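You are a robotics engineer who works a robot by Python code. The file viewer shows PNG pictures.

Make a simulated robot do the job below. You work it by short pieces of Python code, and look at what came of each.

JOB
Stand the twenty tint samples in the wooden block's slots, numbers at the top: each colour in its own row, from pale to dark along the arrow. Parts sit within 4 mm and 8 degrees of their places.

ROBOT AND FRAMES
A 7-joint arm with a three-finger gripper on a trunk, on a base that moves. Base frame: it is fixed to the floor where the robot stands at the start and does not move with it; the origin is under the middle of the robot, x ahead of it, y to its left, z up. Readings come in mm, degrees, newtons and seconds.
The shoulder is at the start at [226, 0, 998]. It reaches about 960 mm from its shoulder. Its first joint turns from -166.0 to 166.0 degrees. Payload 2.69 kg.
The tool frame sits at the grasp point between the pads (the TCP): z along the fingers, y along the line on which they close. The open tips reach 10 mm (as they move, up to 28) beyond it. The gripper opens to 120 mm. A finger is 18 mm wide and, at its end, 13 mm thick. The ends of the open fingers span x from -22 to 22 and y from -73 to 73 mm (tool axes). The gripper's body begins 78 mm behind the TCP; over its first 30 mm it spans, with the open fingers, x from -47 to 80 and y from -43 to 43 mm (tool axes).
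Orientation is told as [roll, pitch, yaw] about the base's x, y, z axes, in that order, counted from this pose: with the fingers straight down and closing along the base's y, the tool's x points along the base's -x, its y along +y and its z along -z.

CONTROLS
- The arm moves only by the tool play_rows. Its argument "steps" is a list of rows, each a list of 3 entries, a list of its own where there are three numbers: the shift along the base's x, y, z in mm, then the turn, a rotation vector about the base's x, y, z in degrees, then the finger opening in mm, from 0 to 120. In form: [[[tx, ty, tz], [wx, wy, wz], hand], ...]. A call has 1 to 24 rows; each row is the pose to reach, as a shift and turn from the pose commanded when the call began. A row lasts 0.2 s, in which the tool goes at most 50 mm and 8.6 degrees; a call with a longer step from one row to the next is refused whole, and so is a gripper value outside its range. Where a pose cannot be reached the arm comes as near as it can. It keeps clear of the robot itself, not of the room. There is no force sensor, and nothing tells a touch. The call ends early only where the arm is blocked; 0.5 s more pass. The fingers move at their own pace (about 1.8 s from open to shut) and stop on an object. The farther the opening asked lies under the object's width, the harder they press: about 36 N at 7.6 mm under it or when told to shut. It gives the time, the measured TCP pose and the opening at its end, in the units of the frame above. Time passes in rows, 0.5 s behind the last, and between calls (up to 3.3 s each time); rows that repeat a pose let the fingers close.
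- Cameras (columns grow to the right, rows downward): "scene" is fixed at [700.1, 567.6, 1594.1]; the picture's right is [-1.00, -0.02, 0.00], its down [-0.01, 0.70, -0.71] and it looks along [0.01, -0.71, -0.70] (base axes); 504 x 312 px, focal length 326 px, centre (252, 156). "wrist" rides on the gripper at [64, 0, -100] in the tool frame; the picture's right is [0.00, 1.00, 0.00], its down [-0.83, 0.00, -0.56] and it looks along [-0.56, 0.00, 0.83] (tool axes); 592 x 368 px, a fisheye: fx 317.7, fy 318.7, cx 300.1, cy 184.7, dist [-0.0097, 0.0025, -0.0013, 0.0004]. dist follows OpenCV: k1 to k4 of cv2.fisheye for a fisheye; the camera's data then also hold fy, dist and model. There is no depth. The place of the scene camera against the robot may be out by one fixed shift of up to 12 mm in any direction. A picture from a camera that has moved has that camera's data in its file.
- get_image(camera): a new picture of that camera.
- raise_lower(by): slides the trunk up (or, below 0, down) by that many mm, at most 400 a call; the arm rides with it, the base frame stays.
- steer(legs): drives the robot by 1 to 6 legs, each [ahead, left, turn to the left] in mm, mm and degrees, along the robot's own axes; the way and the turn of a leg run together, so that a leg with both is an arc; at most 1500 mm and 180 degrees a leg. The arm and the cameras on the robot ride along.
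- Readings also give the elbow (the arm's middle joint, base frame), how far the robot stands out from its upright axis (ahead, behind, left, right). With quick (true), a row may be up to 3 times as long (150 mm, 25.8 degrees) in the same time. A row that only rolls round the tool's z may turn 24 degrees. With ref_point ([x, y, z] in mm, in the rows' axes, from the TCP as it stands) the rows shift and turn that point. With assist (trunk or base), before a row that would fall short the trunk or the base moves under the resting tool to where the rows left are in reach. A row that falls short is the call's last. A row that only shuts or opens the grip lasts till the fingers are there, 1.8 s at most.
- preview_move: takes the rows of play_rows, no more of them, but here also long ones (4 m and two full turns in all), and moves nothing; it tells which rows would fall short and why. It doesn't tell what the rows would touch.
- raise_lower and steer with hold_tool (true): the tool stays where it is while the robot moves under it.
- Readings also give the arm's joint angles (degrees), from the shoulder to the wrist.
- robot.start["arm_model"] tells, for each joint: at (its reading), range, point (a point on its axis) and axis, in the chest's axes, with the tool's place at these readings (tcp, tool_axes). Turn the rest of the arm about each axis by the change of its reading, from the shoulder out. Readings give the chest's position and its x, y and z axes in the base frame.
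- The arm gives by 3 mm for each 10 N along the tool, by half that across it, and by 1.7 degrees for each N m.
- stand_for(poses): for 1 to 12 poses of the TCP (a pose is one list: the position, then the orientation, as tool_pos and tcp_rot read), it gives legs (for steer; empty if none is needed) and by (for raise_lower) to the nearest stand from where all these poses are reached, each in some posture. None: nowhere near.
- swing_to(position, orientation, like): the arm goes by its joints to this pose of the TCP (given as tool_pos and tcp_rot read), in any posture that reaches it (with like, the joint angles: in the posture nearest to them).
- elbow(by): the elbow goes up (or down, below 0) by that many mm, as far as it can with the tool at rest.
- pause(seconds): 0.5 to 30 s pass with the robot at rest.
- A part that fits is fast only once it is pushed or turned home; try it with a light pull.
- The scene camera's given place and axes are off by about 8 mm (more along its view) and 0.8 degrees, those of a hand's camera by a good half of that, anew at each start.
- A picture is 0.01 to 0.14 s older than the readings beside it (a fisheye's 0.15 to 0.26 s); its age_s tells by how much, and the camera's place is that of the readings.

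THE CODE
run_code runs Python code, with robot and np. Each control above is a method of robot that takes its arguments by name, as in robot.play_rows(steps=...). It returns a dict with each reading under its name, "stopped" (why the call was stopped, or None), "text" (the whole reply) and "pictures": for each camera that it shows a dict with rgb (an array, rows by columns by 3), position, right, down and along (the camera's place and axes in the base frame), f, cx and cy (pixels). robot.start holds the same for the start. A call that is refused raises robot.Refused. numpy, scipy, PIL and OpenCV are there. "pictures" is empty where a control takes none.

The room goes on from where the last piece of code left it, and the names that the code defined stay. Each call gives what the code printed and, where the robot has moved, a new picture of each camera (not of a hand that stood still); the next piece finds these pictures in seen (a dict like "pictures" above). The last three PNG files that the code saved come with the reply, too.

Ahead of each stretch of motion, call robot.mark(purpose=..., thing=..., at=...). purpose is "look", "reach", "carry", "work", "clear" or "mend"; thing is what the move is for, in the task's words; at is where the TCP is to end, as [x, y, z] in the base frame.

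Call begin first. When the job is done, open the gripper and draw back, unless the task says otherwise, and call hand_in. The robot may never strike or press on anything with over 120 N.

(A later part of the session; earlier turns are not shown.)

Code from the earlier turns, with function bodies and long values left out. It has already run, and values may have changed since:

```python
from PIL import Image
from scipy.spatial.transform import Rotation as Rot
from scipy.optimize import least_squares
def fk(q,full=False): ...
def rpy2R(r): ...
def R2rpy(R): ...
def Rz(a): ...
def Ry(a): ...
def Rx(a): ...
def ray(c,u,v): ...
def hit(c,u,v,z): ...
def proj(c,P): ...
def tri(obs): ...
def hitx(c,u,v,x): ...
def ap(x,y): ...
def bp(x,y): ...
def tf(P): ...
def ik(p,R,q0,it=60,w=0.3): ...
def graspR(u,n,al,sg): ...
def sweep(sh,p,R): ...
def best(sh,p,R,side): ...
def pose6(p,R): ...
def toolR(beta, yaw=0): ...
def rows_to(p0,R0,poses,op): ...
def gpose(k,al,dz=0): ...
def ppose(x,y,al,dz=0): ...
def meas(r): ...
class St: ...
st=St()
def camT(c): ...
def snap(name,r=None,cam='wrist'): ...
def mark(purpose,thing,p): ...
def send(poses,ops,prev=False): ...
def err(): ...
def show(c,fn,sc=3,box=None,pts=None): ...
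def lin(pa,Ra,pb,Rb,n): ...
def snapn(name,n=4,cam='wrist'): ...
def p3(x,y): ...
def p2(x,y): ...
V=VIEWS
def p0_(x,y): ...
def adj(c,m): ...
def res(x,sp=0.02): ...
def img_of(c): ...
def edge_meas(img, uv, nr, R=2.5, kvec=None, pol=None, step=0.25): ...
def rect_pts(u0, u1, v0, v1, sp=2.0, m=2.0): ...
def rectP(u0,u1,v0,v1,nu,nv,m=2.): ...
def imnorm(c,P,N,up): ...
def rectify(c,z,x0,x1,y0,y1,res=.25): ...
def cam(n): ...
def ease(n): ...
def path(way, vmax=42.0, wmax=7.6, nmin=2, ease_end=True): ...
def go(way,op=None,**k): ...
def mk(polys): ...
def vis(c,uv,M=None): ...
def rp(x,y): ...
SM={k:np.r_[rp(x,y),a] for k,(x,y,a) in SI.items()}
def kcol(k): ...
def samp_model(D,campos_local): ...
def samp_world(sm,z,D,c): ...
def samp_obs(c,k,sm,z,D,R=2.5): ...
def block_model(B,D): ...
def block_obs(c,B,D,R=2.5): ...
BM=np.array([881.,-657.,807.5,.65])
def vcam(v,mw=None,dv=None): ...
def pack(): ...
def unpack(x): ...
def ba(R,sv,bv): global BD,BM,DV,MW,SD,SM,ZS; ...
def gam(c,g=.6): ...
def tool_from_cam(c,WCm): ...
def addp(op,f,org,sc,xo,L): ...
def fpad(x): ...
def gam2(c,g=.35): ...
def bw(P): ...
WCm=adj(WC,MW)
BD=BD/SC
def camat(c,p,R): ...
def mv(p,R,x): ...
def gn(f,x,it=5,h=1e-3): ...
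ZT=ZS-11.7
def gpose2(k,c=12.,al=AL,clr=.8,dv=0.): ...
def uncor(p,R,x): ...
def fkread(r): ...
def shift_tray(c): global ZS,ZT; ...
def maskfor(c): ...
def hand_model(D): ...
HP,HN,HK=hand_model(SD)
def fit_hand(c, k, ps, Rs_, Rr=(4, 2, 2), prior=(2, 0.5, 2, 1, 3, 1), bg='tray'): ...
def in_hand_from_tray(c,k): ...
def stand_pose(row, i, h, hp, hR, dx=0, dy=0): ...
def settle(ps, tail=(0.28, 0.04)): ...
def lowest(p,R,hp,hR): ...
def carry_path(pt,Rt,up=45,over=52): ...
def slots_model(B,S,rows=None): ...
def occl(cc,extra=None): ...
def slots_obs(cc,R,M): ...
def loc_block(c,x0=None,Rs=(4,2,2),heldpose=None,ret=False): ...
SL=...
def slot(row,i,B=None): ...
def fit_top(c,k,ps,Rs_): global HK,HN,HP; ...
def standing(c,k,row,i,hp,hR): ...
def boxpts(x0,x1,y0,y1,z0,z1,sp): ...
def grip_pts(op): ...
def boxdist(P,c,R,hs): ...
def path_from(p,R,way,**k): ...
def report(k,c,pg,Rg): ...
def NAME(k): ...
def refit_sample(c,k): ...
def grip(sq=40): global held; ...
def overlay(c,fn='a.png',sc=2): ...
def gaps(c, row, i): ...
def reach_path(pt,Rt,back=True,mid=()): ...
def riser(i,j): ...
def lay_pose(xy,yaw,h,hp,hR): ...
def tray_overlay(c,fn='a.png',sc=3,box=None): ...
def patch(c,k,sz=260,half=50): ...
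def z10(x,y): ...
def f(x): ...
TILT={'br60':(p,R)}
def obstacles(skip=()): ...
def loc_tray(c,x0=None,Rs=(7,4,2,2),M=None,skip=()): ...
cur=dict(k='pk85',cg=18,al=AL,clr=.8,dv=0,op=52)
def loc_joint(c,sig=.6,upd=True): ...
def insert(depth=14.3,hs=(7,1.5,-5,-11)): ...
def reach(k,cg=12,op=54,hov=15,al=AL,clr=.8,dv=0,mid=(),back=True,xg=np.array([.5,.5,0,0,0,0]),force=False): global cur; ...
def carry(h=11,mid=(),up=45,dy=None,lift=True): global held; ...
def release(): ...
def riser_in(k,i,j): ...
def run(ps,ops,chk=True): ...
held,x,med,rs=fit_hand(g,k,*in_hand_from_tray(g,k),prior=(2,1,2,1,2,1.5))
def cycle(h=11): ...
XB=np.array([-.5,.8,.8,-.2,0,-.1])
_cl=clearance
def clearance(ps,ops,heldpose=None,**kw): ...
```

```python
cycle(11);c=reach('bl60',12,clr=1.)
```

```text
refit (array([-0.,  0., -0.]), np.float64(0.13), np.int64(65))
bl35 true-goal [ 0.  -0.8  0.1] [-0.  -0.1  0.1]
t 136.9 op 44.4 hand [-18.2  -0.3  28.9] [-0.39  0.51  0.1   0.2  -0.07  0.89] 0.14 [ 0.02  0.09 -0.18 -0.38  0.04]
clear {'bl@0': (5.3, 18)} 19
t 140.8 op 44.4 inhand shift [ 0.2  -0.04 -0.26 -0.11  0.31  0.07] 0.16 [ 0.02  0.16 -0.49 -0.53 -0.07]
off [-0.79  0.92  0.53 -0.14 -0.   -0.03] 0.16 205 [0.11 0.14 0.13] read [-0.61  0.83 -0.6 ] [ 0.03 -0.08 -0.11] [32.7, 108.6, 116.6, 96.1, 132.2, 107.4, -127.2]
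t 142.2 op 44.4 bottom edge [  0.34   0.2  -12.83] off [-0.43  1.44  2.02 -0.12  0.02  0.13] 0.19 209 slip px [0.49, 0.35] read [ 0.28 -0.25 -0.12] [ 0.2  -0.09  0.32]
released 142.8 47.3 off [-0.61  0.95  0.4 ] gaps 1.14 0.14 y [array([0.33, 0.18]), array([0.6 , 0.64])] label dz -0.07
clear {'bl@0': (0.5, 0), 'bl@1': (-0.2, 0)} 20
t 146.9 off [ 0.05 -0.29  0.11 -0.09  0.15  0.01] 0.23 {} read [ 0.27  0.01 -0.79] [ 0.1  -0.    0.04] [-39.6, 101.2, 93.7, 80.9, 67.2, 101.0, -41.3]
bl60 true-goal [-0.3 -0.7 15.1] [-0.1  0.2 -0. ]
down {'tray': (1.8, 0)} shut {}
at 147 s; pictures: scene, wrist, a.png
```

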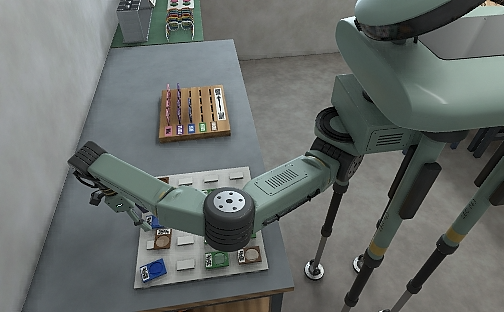

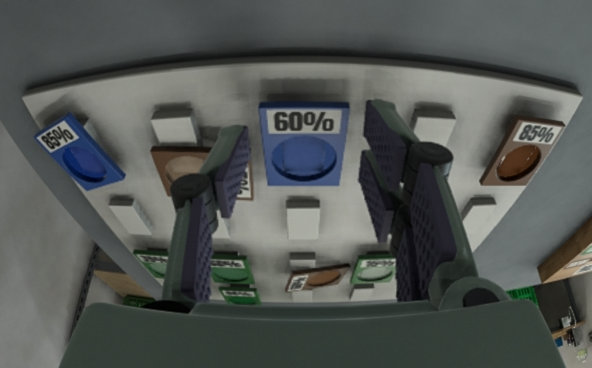

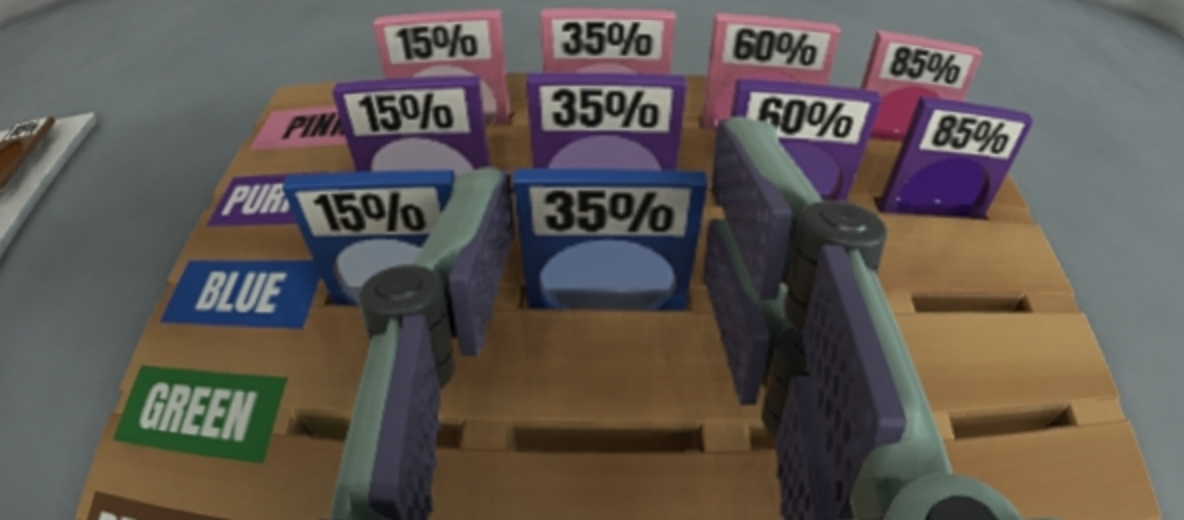

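```python
print(clearance([gpose2('bl60',12,clr=1.)],54,start=(st.p,st.R),lim=10))
cycle(11);c=reach('bl85',12,clr=1.);print(riser_in('bl85',1,2))
```

```text
{'bl60': (4.9, 0), 'tray': (1.8, 0), 'table': (6.8, 0), 'br35': (9.6, 0)}
refit (array([-0., -0.,  0.]), np.float64(0.21), np.int64(65))
bl60 true-goal [-0.1  0.1  0.2] [0. 0. 0.]
t 148.8 op 44.3 hand [-17.6  -0.2  28.8] [ 0.07 -0.27 -0.12  0.07  0.27  0.57] 0.13 [ 0.03  0.01 -0.24 -0.55  0.06]
clear {'br35': (6.5, 0), 'bl@1': (5.0, 19)} 20
t 152.9 op 44.3 inhand shift [ 0.17 -0.09 -0.32  0.    0.09  0.13] 0.13 [ 0.03  0.15 -0.29 -0.64 -0.05]
off [-0.62  1.06  1.81 -0.3  -0.08  0.26] 0.15 200 [0.17 0.13 0.24] read [-0.25 -0.16  0.96] [ 0.05 -0.28  0.35] [40.1, 104.6, 116.5, 81.6, 133.9, 104.8, -120.6]
t 154.3 op 44.3 bottom edge [  0.38   0.2  -13.17] off [-0.32  1.45  2.91 -0.06 -0.16  0.2 ] 0.14 169 slip px [0.68, 0.3] read [ 0.77 -0.4   0.49] [ 0.18 -0.34  0.06]
released 154.9 47.0 off [-0.3   1.15 -0.18] gaps 1.11 0.12 y [array([ 0.1 , -0.06]), array([0.46, 0.21])] label dz -0.13
clear {'bl@1': (0.9, 0), 'bl@2': (-0.4, 0)} 25
t 160.7 off [ 0.06  0.39  0.05 -0.26 -0.08 -0.3 ] 0.22 {'gr60': [-0.5, -0.8, 0.3]} read [-0.16 -0.52  0.21] [ 0.03 -0.1  -0.26] [-53.8, 100.7, 94.1, 75.8, 68.1, 101.9, -39.2]
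bl85 true-goal [-0.6 -0.4 15. ] [-0.3 -0.1  0.2]
down {'tray': (1.8, 0)} shut {'riser1,2': (0.8, 0)}
[[ 25.123  -0.497]
 [ 18.075 -23.439]
 [-23.985 -10.517]
 [-16.937  12.425]]
at 161 s; pictures: scene, wrist, a.png
```

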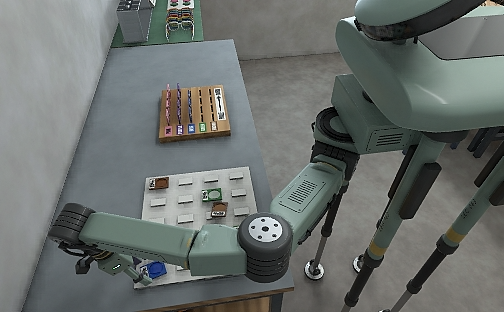

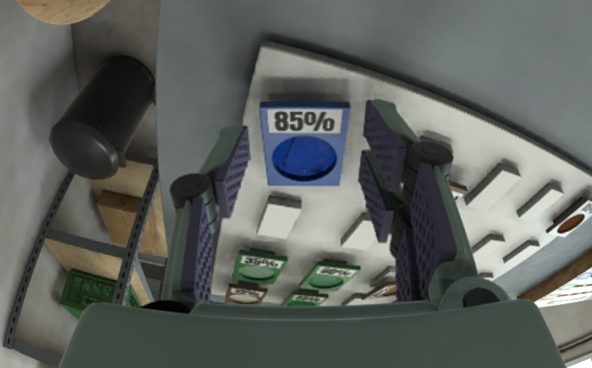

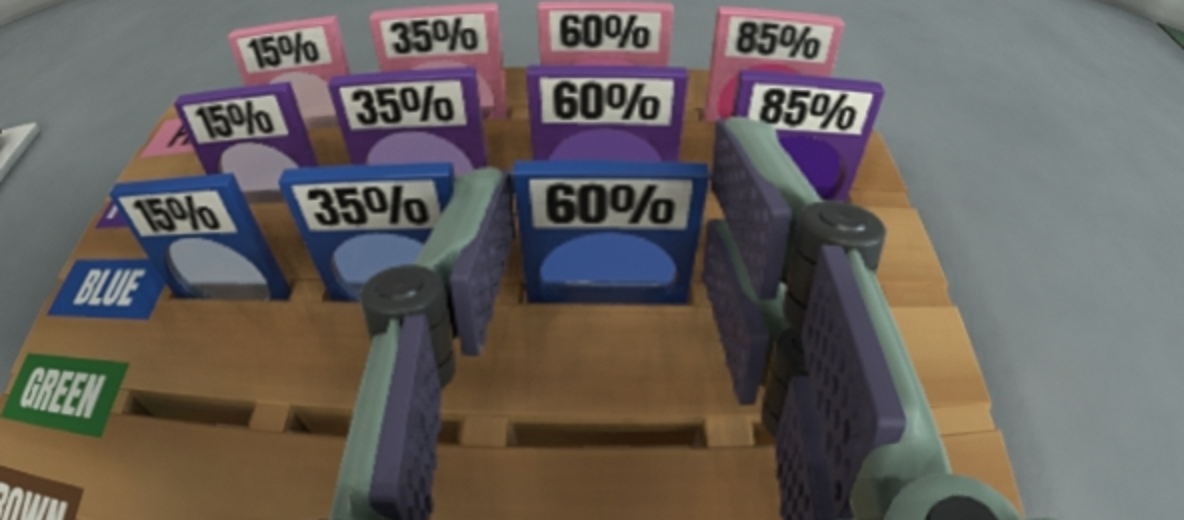

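```python
for row,i in (('gr',0),('br',0),('br',1),('br',3)):
    P=[stand_pose(row,i,h,*held) for h in (62,10,-16)]
    print(row,i,send([(st.p+[0,0,40],st.R),(stand_pose(row,0,62,*held)[0]+[-10,45,0],toolR(62))]+P,40,True))
cur['cg']=11.3
cycle(11)
```

```text
gr 0 every row is in reach
br 0 every row is in reach
br 1 every row is in reach
br 3 every row is in reach
refit (array([ 0.  ,  0.01, -0.03]), np.float64(0.13), np.int64(65))
bl85 true-goal [1.2 0.5 1.2] [-0.1 -0.1  0.4]
t 162.5 op 44.5 hand [-18.7  -0.4  29. ] [ 0.73 -0.26 -1.4  -0.2   0.04  0.73] 0.12 [ 0.07 -0.05 -0.19 -0.64  0.06]
clear {'bl@2': (5.8, 23)} 24
t 167.4 op 44.2 inhand shift [ 0.02 -0.06 -0.13 -0.05  0.23  0.14] 0.19 [ 0.03  0.2  -0.37 -0.68 -0.1 ]
off [-0.57  0.33  1.02 -0.31  0.12  0.  ] 0.25 195 [0.19 0.14 0.25] read [-0.51  0.12 -0.51] [-0.12  0.19 -0.04] [49.5, 102.0, 119.5, 64.4, 133.0, 99.0, -115.3]
t 168.9 op 44.2 bottom edge [  0.51   0.26 -14.35] off [-0.2   0.98  0.91 -0.3  -0.02  0.05] 0.25 136 slip px [0.67, 0.44] read [ 0.33  1.02 -0.32] [-0.08  0.09 -0.03]
released 169.5 47.3 off [-0.18  0.98  0.91] gaps 1.61 1.39 y [array([0.36, 0.19]), array([2.36, 2.35])] label dz 0.16
at 170 s; pictures: scene, wrist, a.png
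```

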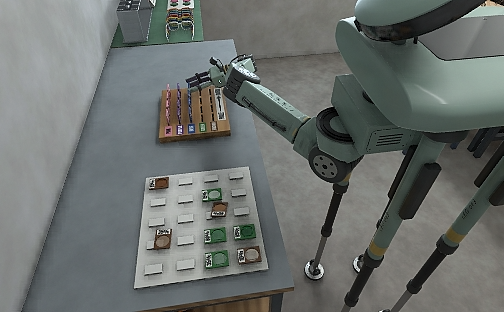

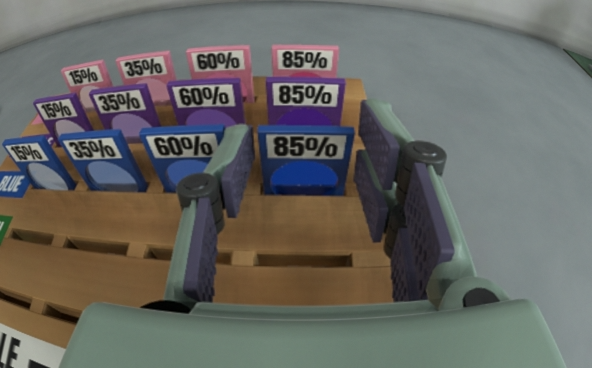

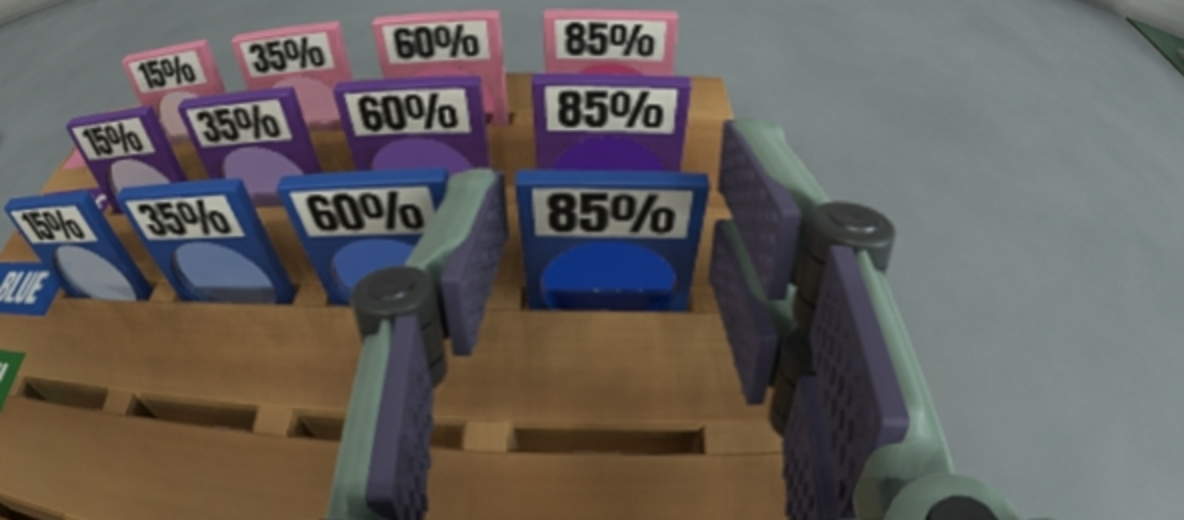

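```python
c=reach('gr15',11,clr=1.);print(clearance([gpose2('gr15',11,clr=1.)],54,start=(st.p,st.R),lim=12));show(c,'a.png',3,(100,60,450,260))
```

```text
clear {'bl@2': (-0.2, 0), 'bl@3': (1.0, 0)} 20
t 173.7 off [ 0.89  0.46  0.21 -0.18  0.46 -0.1 ] 0.15 {'gr35': [-0.4, -0.9, -0.3], 'gr15': [-0.1, 0.9, -0.5]} read [-0.23 -0.22 -0.19] [-0.19  0.1  -0.1 ] [-47.7, 96.1, 84.2, 116.1, 65.8, 98.5, -70.4]
gr15 true-goal [ 0.5 -0.7 15.2] [-0.2  0.5  0.4]
down {'tray': (1.8, 0)} shut {}
{'tray': (1.8, 0), 'gr15': (4.6, 0), 'table': (6.8, 0), 'br60': (10.7, 0)}
at 174 s; pictures: scene, wrist, a.png
```

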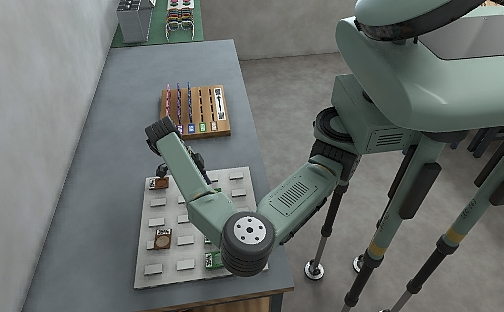

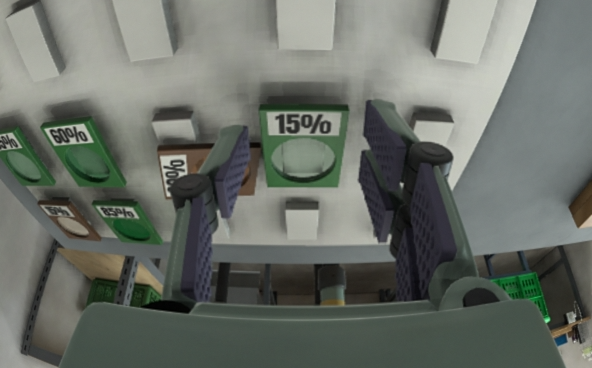

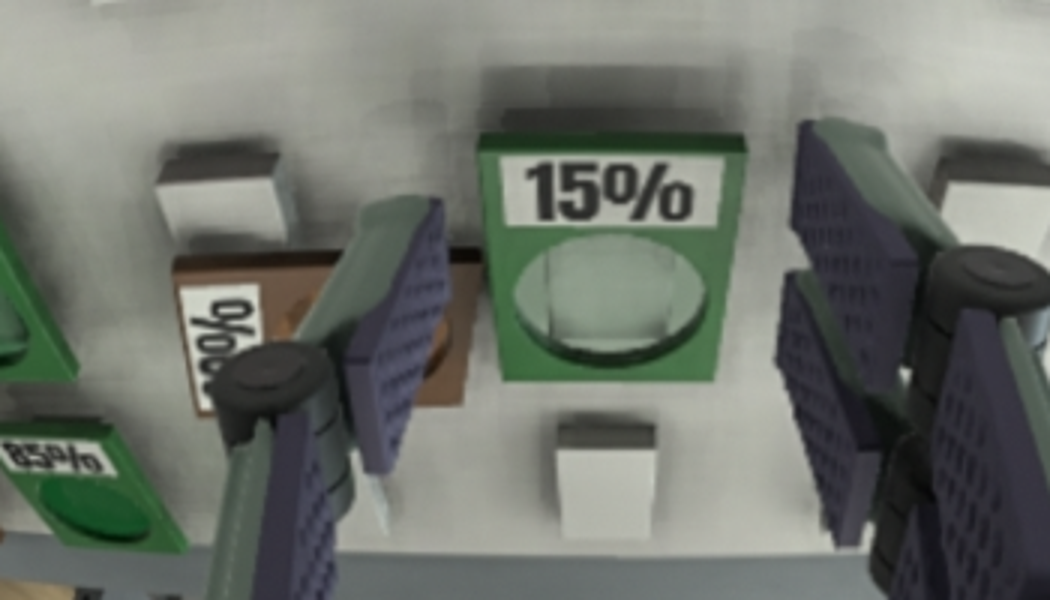

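```python
cycle(10);c=reach('gr35',12,clr=1.)
```

```text
refit (array([-0.  ,  0.  , -0.04]), np.float64(0.1), np.int64(63))
gr15 true-goal [-0.6 -0.7  0. ] [-0.1 -0.3 -0.2]
t 175.2 op 43.9 hand [-18.8  -0.2  29. ] [-0.5   0.43  0.16  0.27  0.03  0.59] 0.11 [-0.03  0.03 -0.71 -0.05 -0.03]
clear {} 18
t 178.9 op 43.9 inhand shift [ 0.3  -0.12 -0.5  -0.03  0.06  0.39] 0.18 [-0.01  0.27 -0.34 -0.35 -0.17]
off [-0.56  0.69  0.67 -0.29  0.12 -0.33] 0.19 250 [0.08 0.12 0.13] read [-0.32 -0.17 -1.06] [-0.02  0.05 -0.16] [29.9, 112.9, 116.5, 110.9, 126.7, 112.6, -136.1]
t 180.3 op 43.9 bottom edge [ -0.32   0.75 -12.7 ] off [-0.77  0.96  2.32 -0.08  0.23 -0.14] 0.22 256 slip px [0.36, -0.03] read [ 0.11 -0.92 -0.88] [ 0.24  0.12 -0.03]
released 181.3 49.2 off [-0.84  0.91  0.77]  y [array([0.75, 0.43])] label dz -0.46
clear {'gr@0': (2.1, 0)} 20
t 185.5 off [ 0.66 -0.02 -0.17  0.01  0.22  0.01] 0.16 {} read [ 0.19 -0.16 -0.29] [ 0.1  -0.1   0.03] [-75.0, 101.8, 88.1, 113.7, 67.7, 100.3, -39.3]
gr35 true-goal [ 0.4 -0.9 14.8] [ 0.   0.2 -0. ]
down {'tray': (1.8, 0)} shut {}
at 186 s; pictures: scene, wrist, a.png
```

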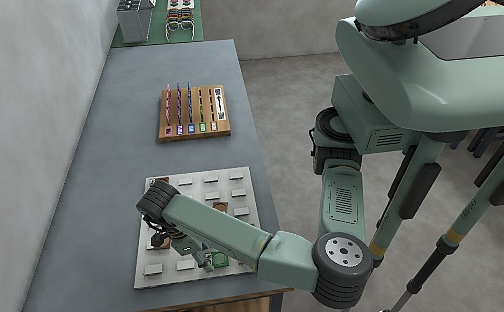

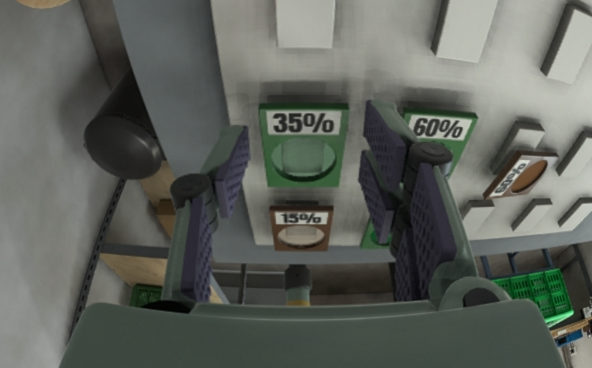

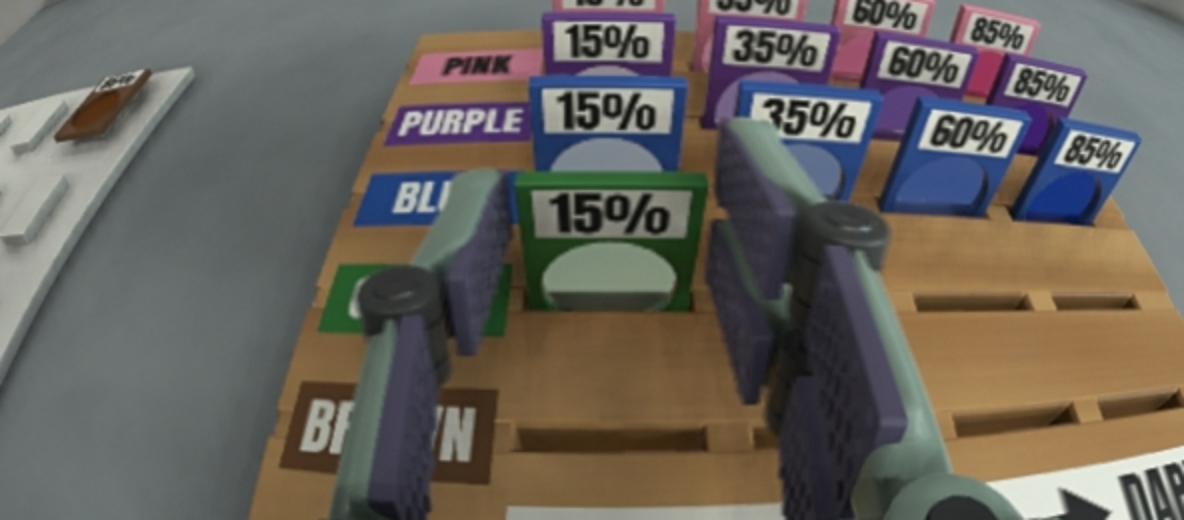

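```python
cycle(11);c=reach('gr60',12,clr=1.)
```

```text
refit (array([-0.,  0.,  0.]), np.float64(0.1), np.int64(60))
gr35 true-goal [ 0.3 -0.7  0.4] [0. 0. 0.]
t 187.3 op 43.9 hand [-18.2  -0.2  29.2] [-0.23  0.56 -0.02  0.22 -0.07  0.35] 0.08 [ 0.01  0.08 -0.12 -0.04 -0.03]
clear {'gr@0': (5.7, 20)} 21
t 191.7 op 43.9 inhand shift [ 0.34 -0.14 -0.55 -0.12  0.3   0.31] 0.16 [-0.02  0.23 -0.28 -0.43 -0.11]
off [-0.62  0.79  1.25 -0.24 -0.02  0.05] 0.2 217 [0.09 0.14 0.13] read [ 0.81 -0.99  0.18] [ 0.03 -0.07 -0.08] [36.7, 109.8, 117.2, 98.1, 128.0, 110.7, -130.3]
t 193.1 op 43.9 bottom edge [  0.21   0.25 -12.89] off [-0.38  1.4   2.68 -0.17  0.02  0.02] 0.17 232 slip px [0.43, 0.16] read [0.38 0.58 1.4 ] [ 0.13 -0.09  0.08]
released 193.7 47.2 off [-0.72  0.27  0.81] gaps 0.20 1.41 y [array([0.51, 0.2 ]), array([1.21, 0.88])] label dz -0.11
clear {'gr@0': (-0.3, 1), 'gr@1': (0.6, 0)} 21
t 198.3 off [ 1.35  0.1   0.82  0.06  0.28 -0.05] 0.12 {} read [-0.2  -0.27 -0.09] [-0.1  0.  -0. ] [-67.6, 102.9, 87.9, 117.0, 64.8, 97.2, -48.8]
gr60 true-goal [ 0.7 -0.7 15.8] [ 0.1  0.3 -0.4]
down {'tray': (1.8, 0)} shut {}
at 198 s; pictures: scene, wrist, a.png
```

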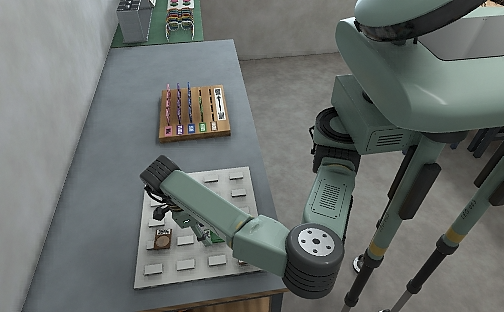

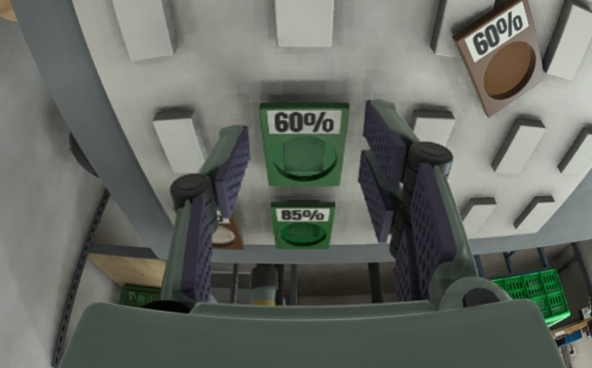

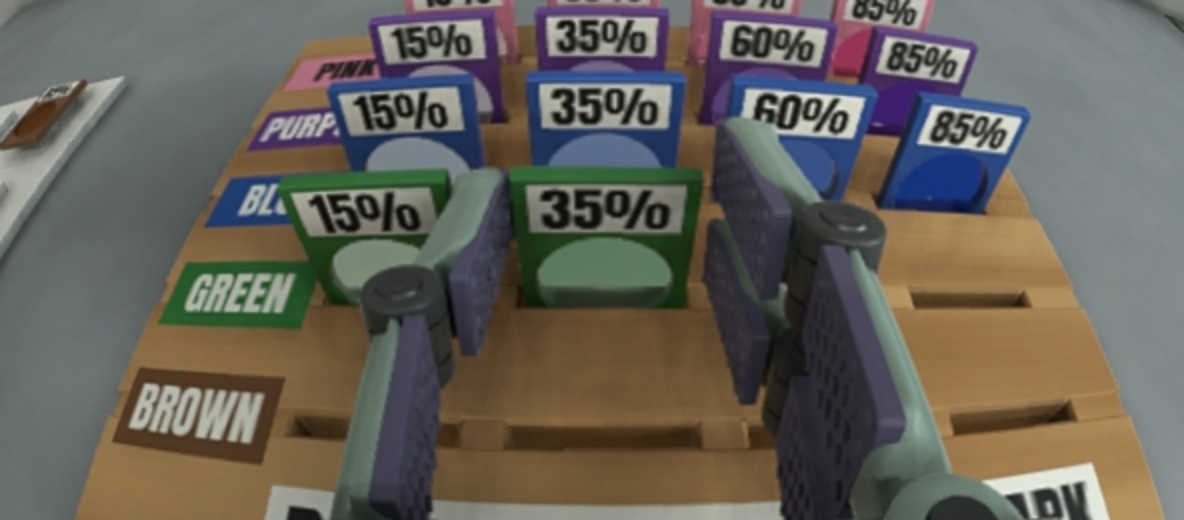

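```python
sc_=snapn('s3',6,'scene');show(sc_,'a.png',8,(125,155,275,295))
T=[show(V[v],None,1) for v in ('pre_gr35','g_gr35','h_gr35','r_gr35')];Image.fromarray(np.vstack([np.hstack(T[:2]),np.hstack(T[2:])])).save('b.png')
c=snapn('pre_gr60b',5);c['x']=V['pre_gr60']['x'];show(c,'c.png',8,(420,0,592,150))
```

```text
at 198 s; pictures: a.png, b.png, c.png
```

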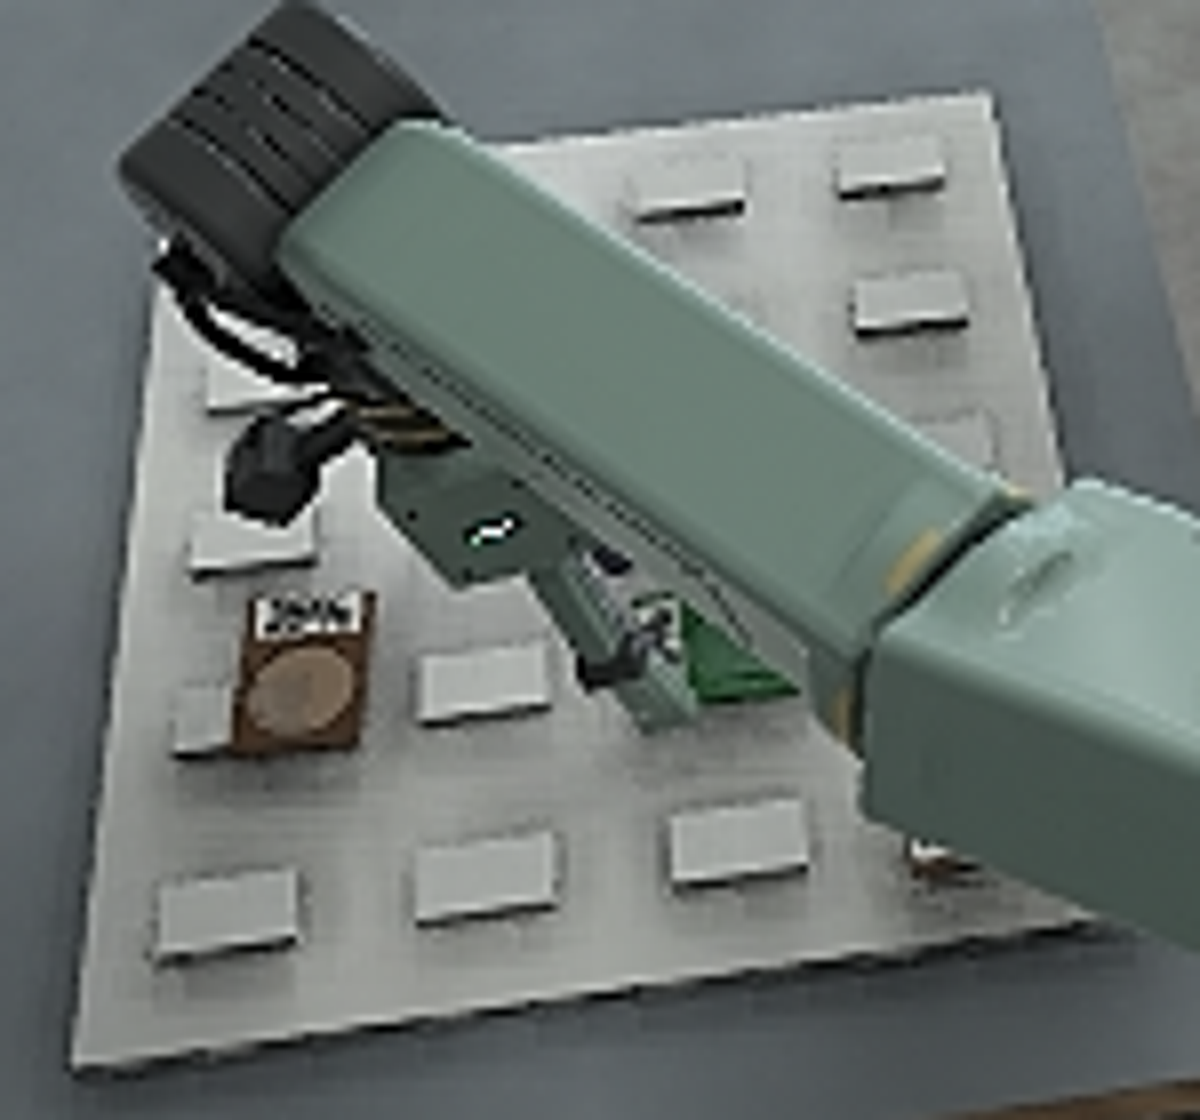

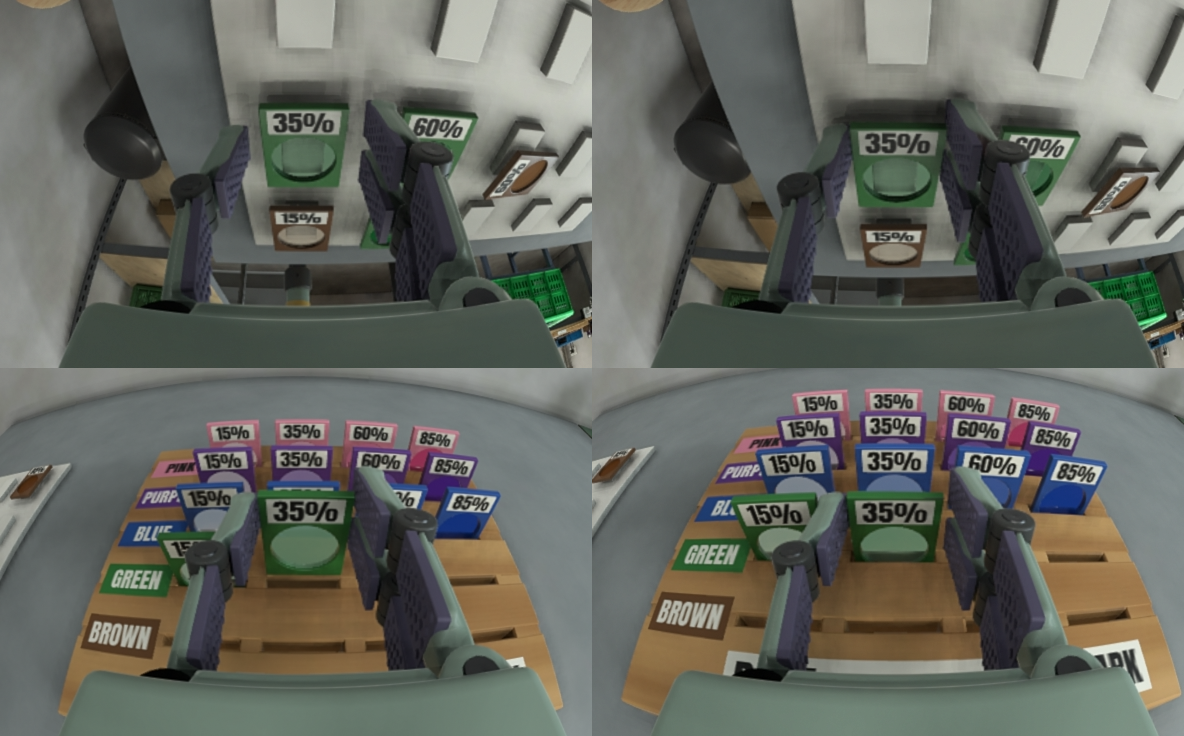

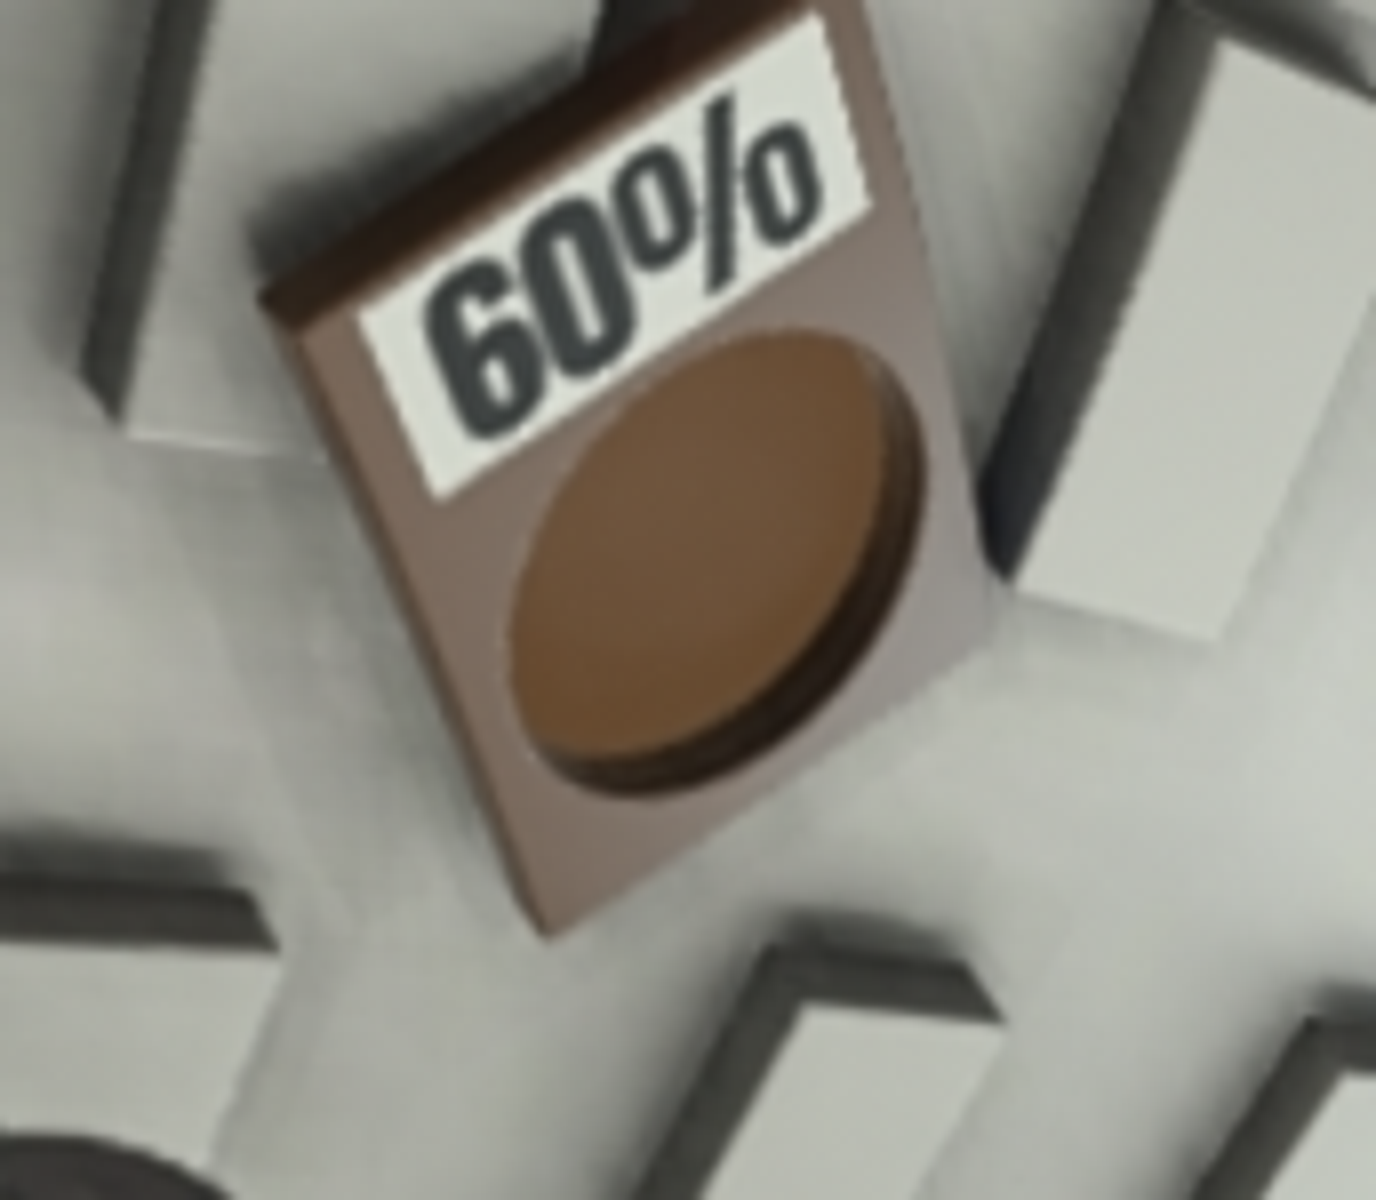

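```python
def fit_corners(c,P,U,p0,R0):
    cc=camat(c,*mv(c['cp'],c['cR'],c['x']))
    def f(x):
        p,R=mv(p0,R0,x);e=((proj(cc,P@R.T+p)-U)/.5).ravel();return np.r_[e,x/100],len(e)
    x=least_squares(lambda x:f(x)[0],np.zeros(6)).x;x,med,sd=gn(f,x,4);return mv(p0,R0,x),med,sd
def z8(x,y): return np.array([420+x/8-.5,y/8-.5])
P=np.array([[30,21.9,0],[30,21.9,-3.9],[-30,21.9,0],[28.9,18.13,0],[28.9,-18.13,0],[12.95,18.13,0],[12.95,-18.13,0],[-30,-21.9,0]])
U=np.array([z8(*u) for u in [(298,330),(257,298),(548,942),(355,310),(818,10),(440,502),(872,208),(1000,640)]])
(p,R),med,sd=fit_corners(V['pre_gr60b'],P,U,np.array([885.,-150,797]),Rz(35)@Ry(-12));TILT['br60']=(p,R);print(p,Rot.from_matrix(R).as_euler('ZYX',degrees=True),med,sd)
print((np.array([[a*30,b*22,-4] for a in(1,-1) for b in(1,-1)])@R.T+p)-[0,0,ZT],riser(0,0),riser(0,-1))
SM['br60']=np.r_[p[:2],np.degrees(np.arctan2(R[1,0],R[0,0]))]
```

```text
[ 885.251 -155.437  794.645] [39.87  -5.808  6.318] 0.0878376198742572 [0.35  0.554 0.702 0.452 0.405 0.209]
[[ 893.98  -119.083    9.257]
 [ 922.39  -152.334    4.44 ]
 [ 848.166 -157.348    3.185]
 [ 876.576 -190.599   -1.632]] [ 904.803 -125.481] [ 904.204 -197.486]
at 198 s; pictures: none, as the robot has not moved
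```

```python
def reach_path(pt,Rt,back=True,mid=()):
    pre=[];p,R=st.p,st.R;way=[];dy=cur.get('bdy',0.)
    if back:
        pre=[(p+[-2,dy,1],R)] if abs(dy)>.4 else []
        pre+=[(p+[-10,dy,4],R),(p+[-23,dy,22],R)];p=pre[-1][0];way=[(p+[-3,18,42],R)]
    cur['npre']=len(pre)
    return pre+settle(path_from(p,R,way+list(mid)+[(pt+[0,0,58],Rt),(pt,Rt)],vmax=47,wmax=8.2),(.3,.06,.01))
def cycle(h=11,up=68):
    g=grip();assert 42.5<st.r['opening']<45.2,'grip'
    c=carry(h,up=up);snap('sh_'+cur['k'],cam='scene')
    assert np.abs(cur['hx'][:3]).max()<1.5 and np.abs(cur['hx'][3:]).max()<1.5 and cur['hmed']<.45,'in-hand'
    assert cur['bmed']<.45 and np.abs((c['x']-XB)[:3]).max()<2,'block fit'
    insert(14.3,(6.5,1.5,-5,-11));c=release();show(c,'a.png',2,(0,40,592,300));return c
cycle(11);show(V['sh_gr60'],'b.png',5,(125,155,275,295))
c=reach('gr85',12,clr=1.)
```

```text
refit (array([ 0.  , -0.  ,  0.03]), np.float64(0.11), np.int64(63))
gr60 true-goal [-0.6 -0.7 -0.8] [-0.3 -0.   0.1]
t 200.1 op 44.0 hand [-18.1  -0.2  28.5] [-0.62  0.66  0.69  0.06 -0.36  0.72] 0.12 [ 0.01  0.06 -0.67 -0.01  0.01]
clear {'gr@1': (5.2, 20)} 21
t 204.5 op 44.0 inhand shift [ 0.32 -0.07 -0.65  0.49  0.03  0.12] 0.23 [-0.01  0.31 -0.24 -0.28 -0.15]
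off [-0.83  0.67  1.67 -0.18  0.03 -0.08] 0.16 184 [0.16 0.14 0.22] read [ 0.79 -0.4  -0.84] [0.11 0.06 0.03] [44.7, 108.1, 120.8, 84.3, 127.7, 106.0, -125.8]
t 206.0 op 44.0 bottom edge [ -0.17   0.21 -14.26] off [-1.09  1.42  1.67 -0.37 -0.06  0.01] 0.21 169 slip px [0.35, 0.52] read [-0.45  0.65 -0.69] [ 0.11 -0.04  0.13]
released 206.6 47.2 off [-0.79  1.42  1.09] gaps 1.66 0.11 y [array([0.54, 0.13]), array([1.23, 1.15])] label dz 0.26
clear {'gr@1': (0.3, 0), 'gr@2': (-0.2, 0)} 23
t 211.3 off [ 0.89 -0.88  0.24 -0.02  0.36 -0.03] 0.2 {} read [ 0.43 -0.76  0.31] [-0.   -0.1   0.13] [-77.7, 100.0, 83.2, 132.2, 64.1, 98.0, -55.3]
gr85 true-goal [ 0.2 -1.2 15.2] [-0.   0.4  0.2]
down {'tray': (1.8, 0)} shut {}
at 211 s; pictures: scene, wrist, a.png, b.png
```

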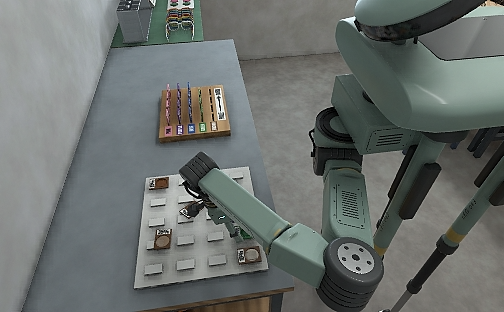

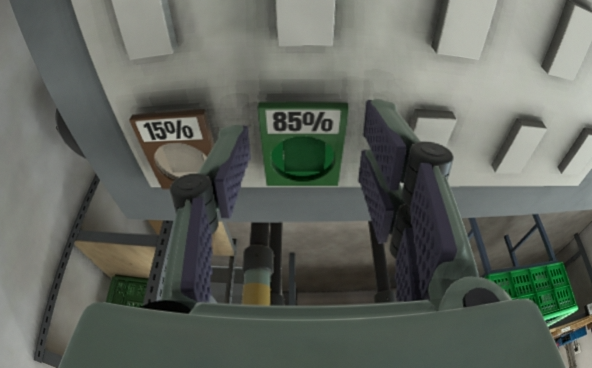

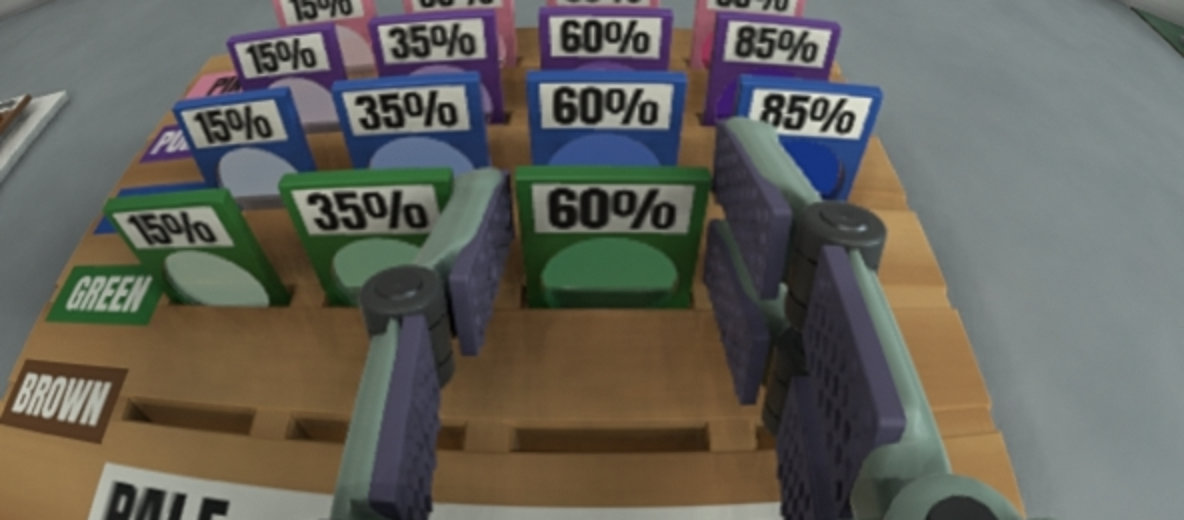

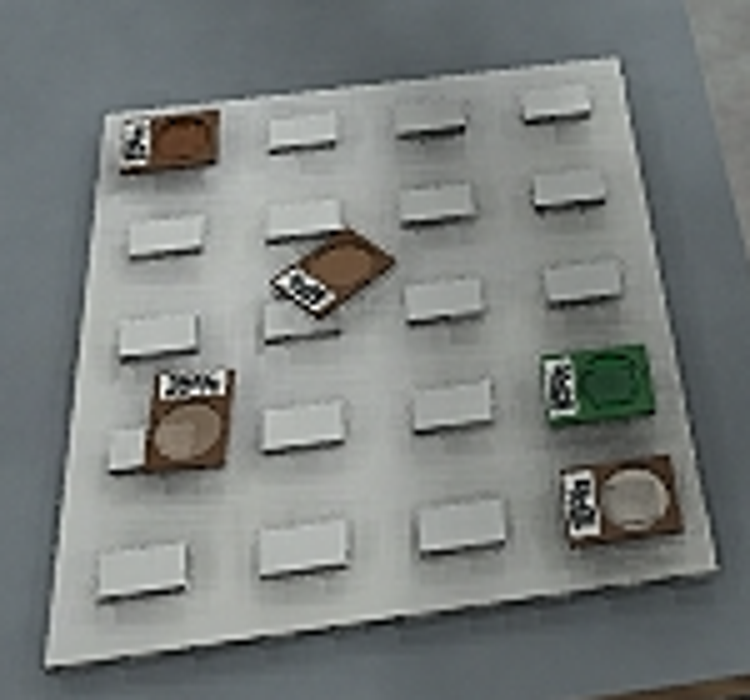

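```python
cycle(11);c=reach('br15',12,clr=1.);tray_overlay(c,'b.png',2)
```

```text
refit (array([ 0.01,  0.  , -0.02]), np.float64(0.21), np.int64(59))
gr85 true-goal [ 0.3  0.2 -0.2] [ 0.  -0.2 -0.1]
t 213.1 op 44.1 hand [-17.7   0.   28.5] [ 0.45 -0.26 -0.12  0.03  0.05 -0.26] 0.15 [ 0.01  0.15 -0.36 -0.27 -0.01]
clear {'gr@2': (5.5, 22)} 23
t 217.8 op 44.1 inhand shift [ 0.28 -0.1  -0.5   0.05 -0.1   0.26] 0.23 [ 0.01  0.25 -0.26 -0.69 -0.07]
off [-0.67  0.81  1.85 -0.36  0.02 -0.02] 0.2 190 [0.18 0.13 0.26] read [ 0.59 -1.1   0.08] [-0.04  0.1  -0.07] [52.7, 103.3, 120.9, 66.9, 129.8, 102.4, -117.0]
t 219.1 op 44.1 bottom edge [ -0.53   0.12 -11.64] off [-1.23  1.22  4.49 -0.25 -0.01  0.01] 0.18 148 slip px [0.72, 0.18] read [0.26 0.59 0.28] [0.09 0.13 0.08]
released 220.2 47.4 off [-1.49  1.27  2.64] gaps 1.76 0.71 y [array([ 0.13, -0.43]), array([1.42, 1.37])] label dz 1.02
clear {'gr@2': (0.5, 0), 'gr@3': (-0.1, 0)} 26
t 225.9 off [ 0.74  0.33  0.67 -0.    0.19  0.  ] 0.12 {} read [-0.82  0.21 -0.39] [0.19 0.1  0.06] [-87.4, 103.1, 85.7, 129.1, 66.0, 97.9, -42.0]
br15 true-goal [ 0.4 -0.1 15.7] [-0.   0.2  0. ]
down {'tray': (1.8, 0)} shut {}
at 226 s; pictures: scene, wrist, a.png, b.png
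```

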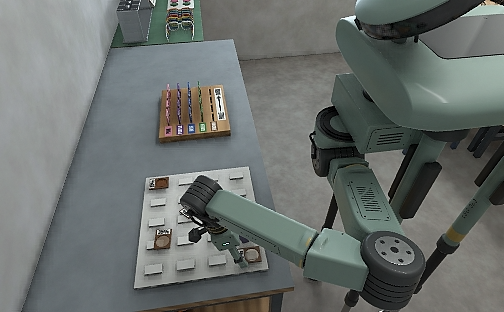

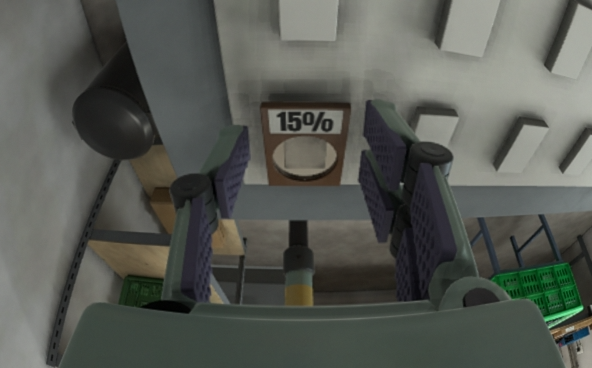

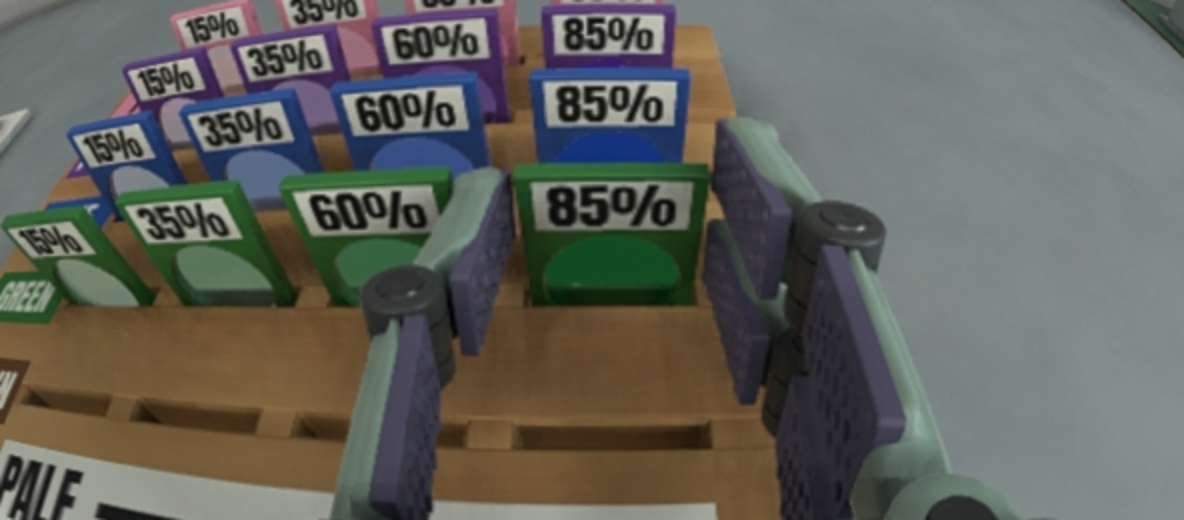

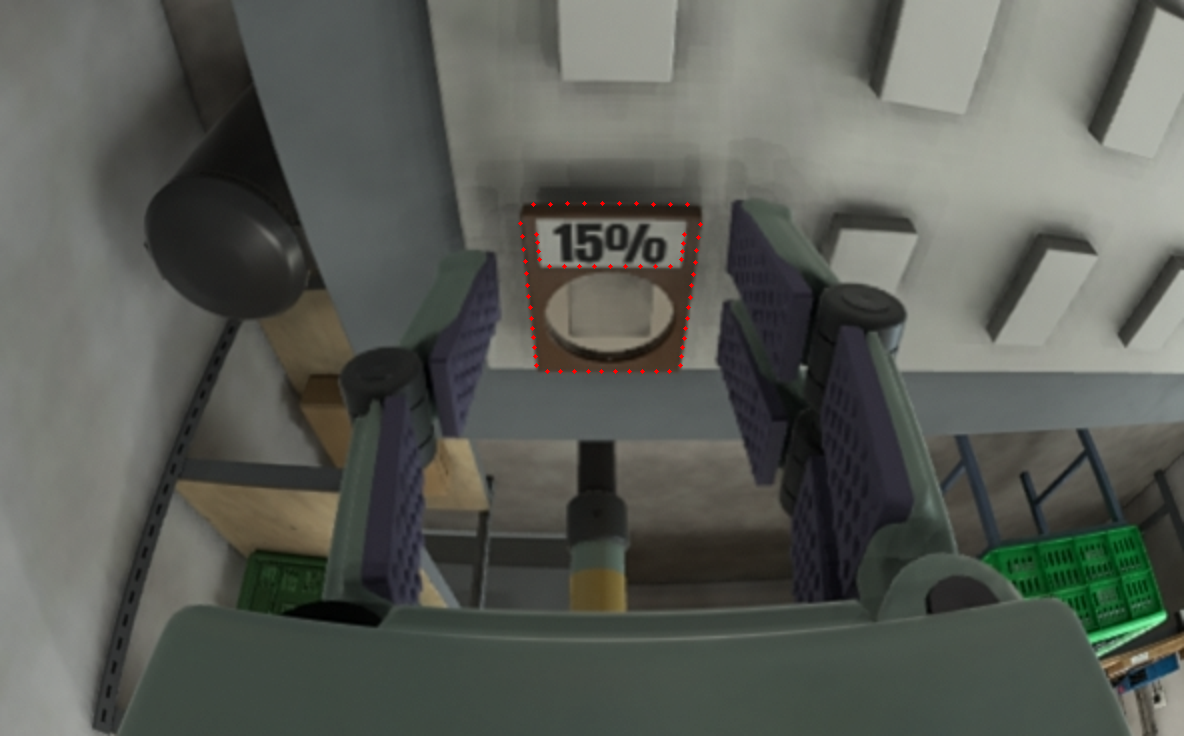

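```python
XB=np.array([-.6,.85,1.1,-.22,.04,-.05])
def loc_block(c,x0=None,Rs=(4,2,2),heldpose=None,ret=False):
    x=np.zeros(6) if x0 is None else np.array(x0,float)
    for R in Rs:
        pt,Rt=mv(c['cp'],c['cR'],x);cc=camat(c,pt,Rt)
        M=maskfor(c)|occl(cc,None if heldpose is None else lowest(pt,Rt,*heldpose));cc['M']=M
        u1,n1,o1=slots_obs(cc,R,M);u2,n2,o2=block_obs(cc,BM,BD,R)
        P=np.r_[slots_model(BM,SL)[0][o1],block_model(BM,BD)[0][o2]];U=np.r_[u1[o1],u2[o2]];N=np.r_[n1[o1],n2[o2]];sc=max(.5,R/4)
        def f(x):
            e=((proj(camat(c,*mv(c['cp'],c['cR'],x)),P)-U)*N).sum(1)/sc
            return np.r_[e,(x-XB)/[.5,.6,.7,.1,.08,.12]],len(e)
        x,med,sd=gn(f,x)
    c['x']=x;return x,med,len(P),sd
def hand_overlay(c,fn='b.png'):
    cc=dict(c);cc.update(WCm);show(c,fn,5,(220,95,400,260),pts=[[p] for p in proj(cc,HP@held[1].T+held[0])])
g=grip();assert 42.5<st.r['opening']<45.2
c=carry(10,up=60);overlay(c,sc=2);hand_overlay(c)
```

```text
refit (array([-0.05, -0.  , -0.02]), np.float64(0.14), np.int64(42))
Traceback (most recent call last):
  File "code86", line 17, in <module>
    g=grip();assert 42.5<st.r['opening']<45.2
  File "code41", line 15, in grip
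    g=snapn('g_'+k,2);x,med,n,sd=loc_tray(g,c['x'],Rs=(3,2),skip=[k]);report(k,g,pg,Rg)
                                 ~~~~~~~~^^^^^^^^^^^^^^^^^^^^^^^^^^^^
  File "code58", line 3, in loc_tray
    def loc_tray(c,x0=None,Rs=(7,4,2,2),M=None,skip=()): return _lt(c,x0,Rs,M,tuple(skip)+tuple(TILT))
                                                                ~~~^^^^^^^^^^^^^^^^^^^^^^^^^^^^^^^^^^^
  File "code28", line 29, in loc_tray
    P,U,N=map(np.vstack,(P,U,N));sc=max(.5,R/4)
    ^^^^^
ValueError: need at least one array to concatenate
at 228 s; pictures: scene, wrist
```

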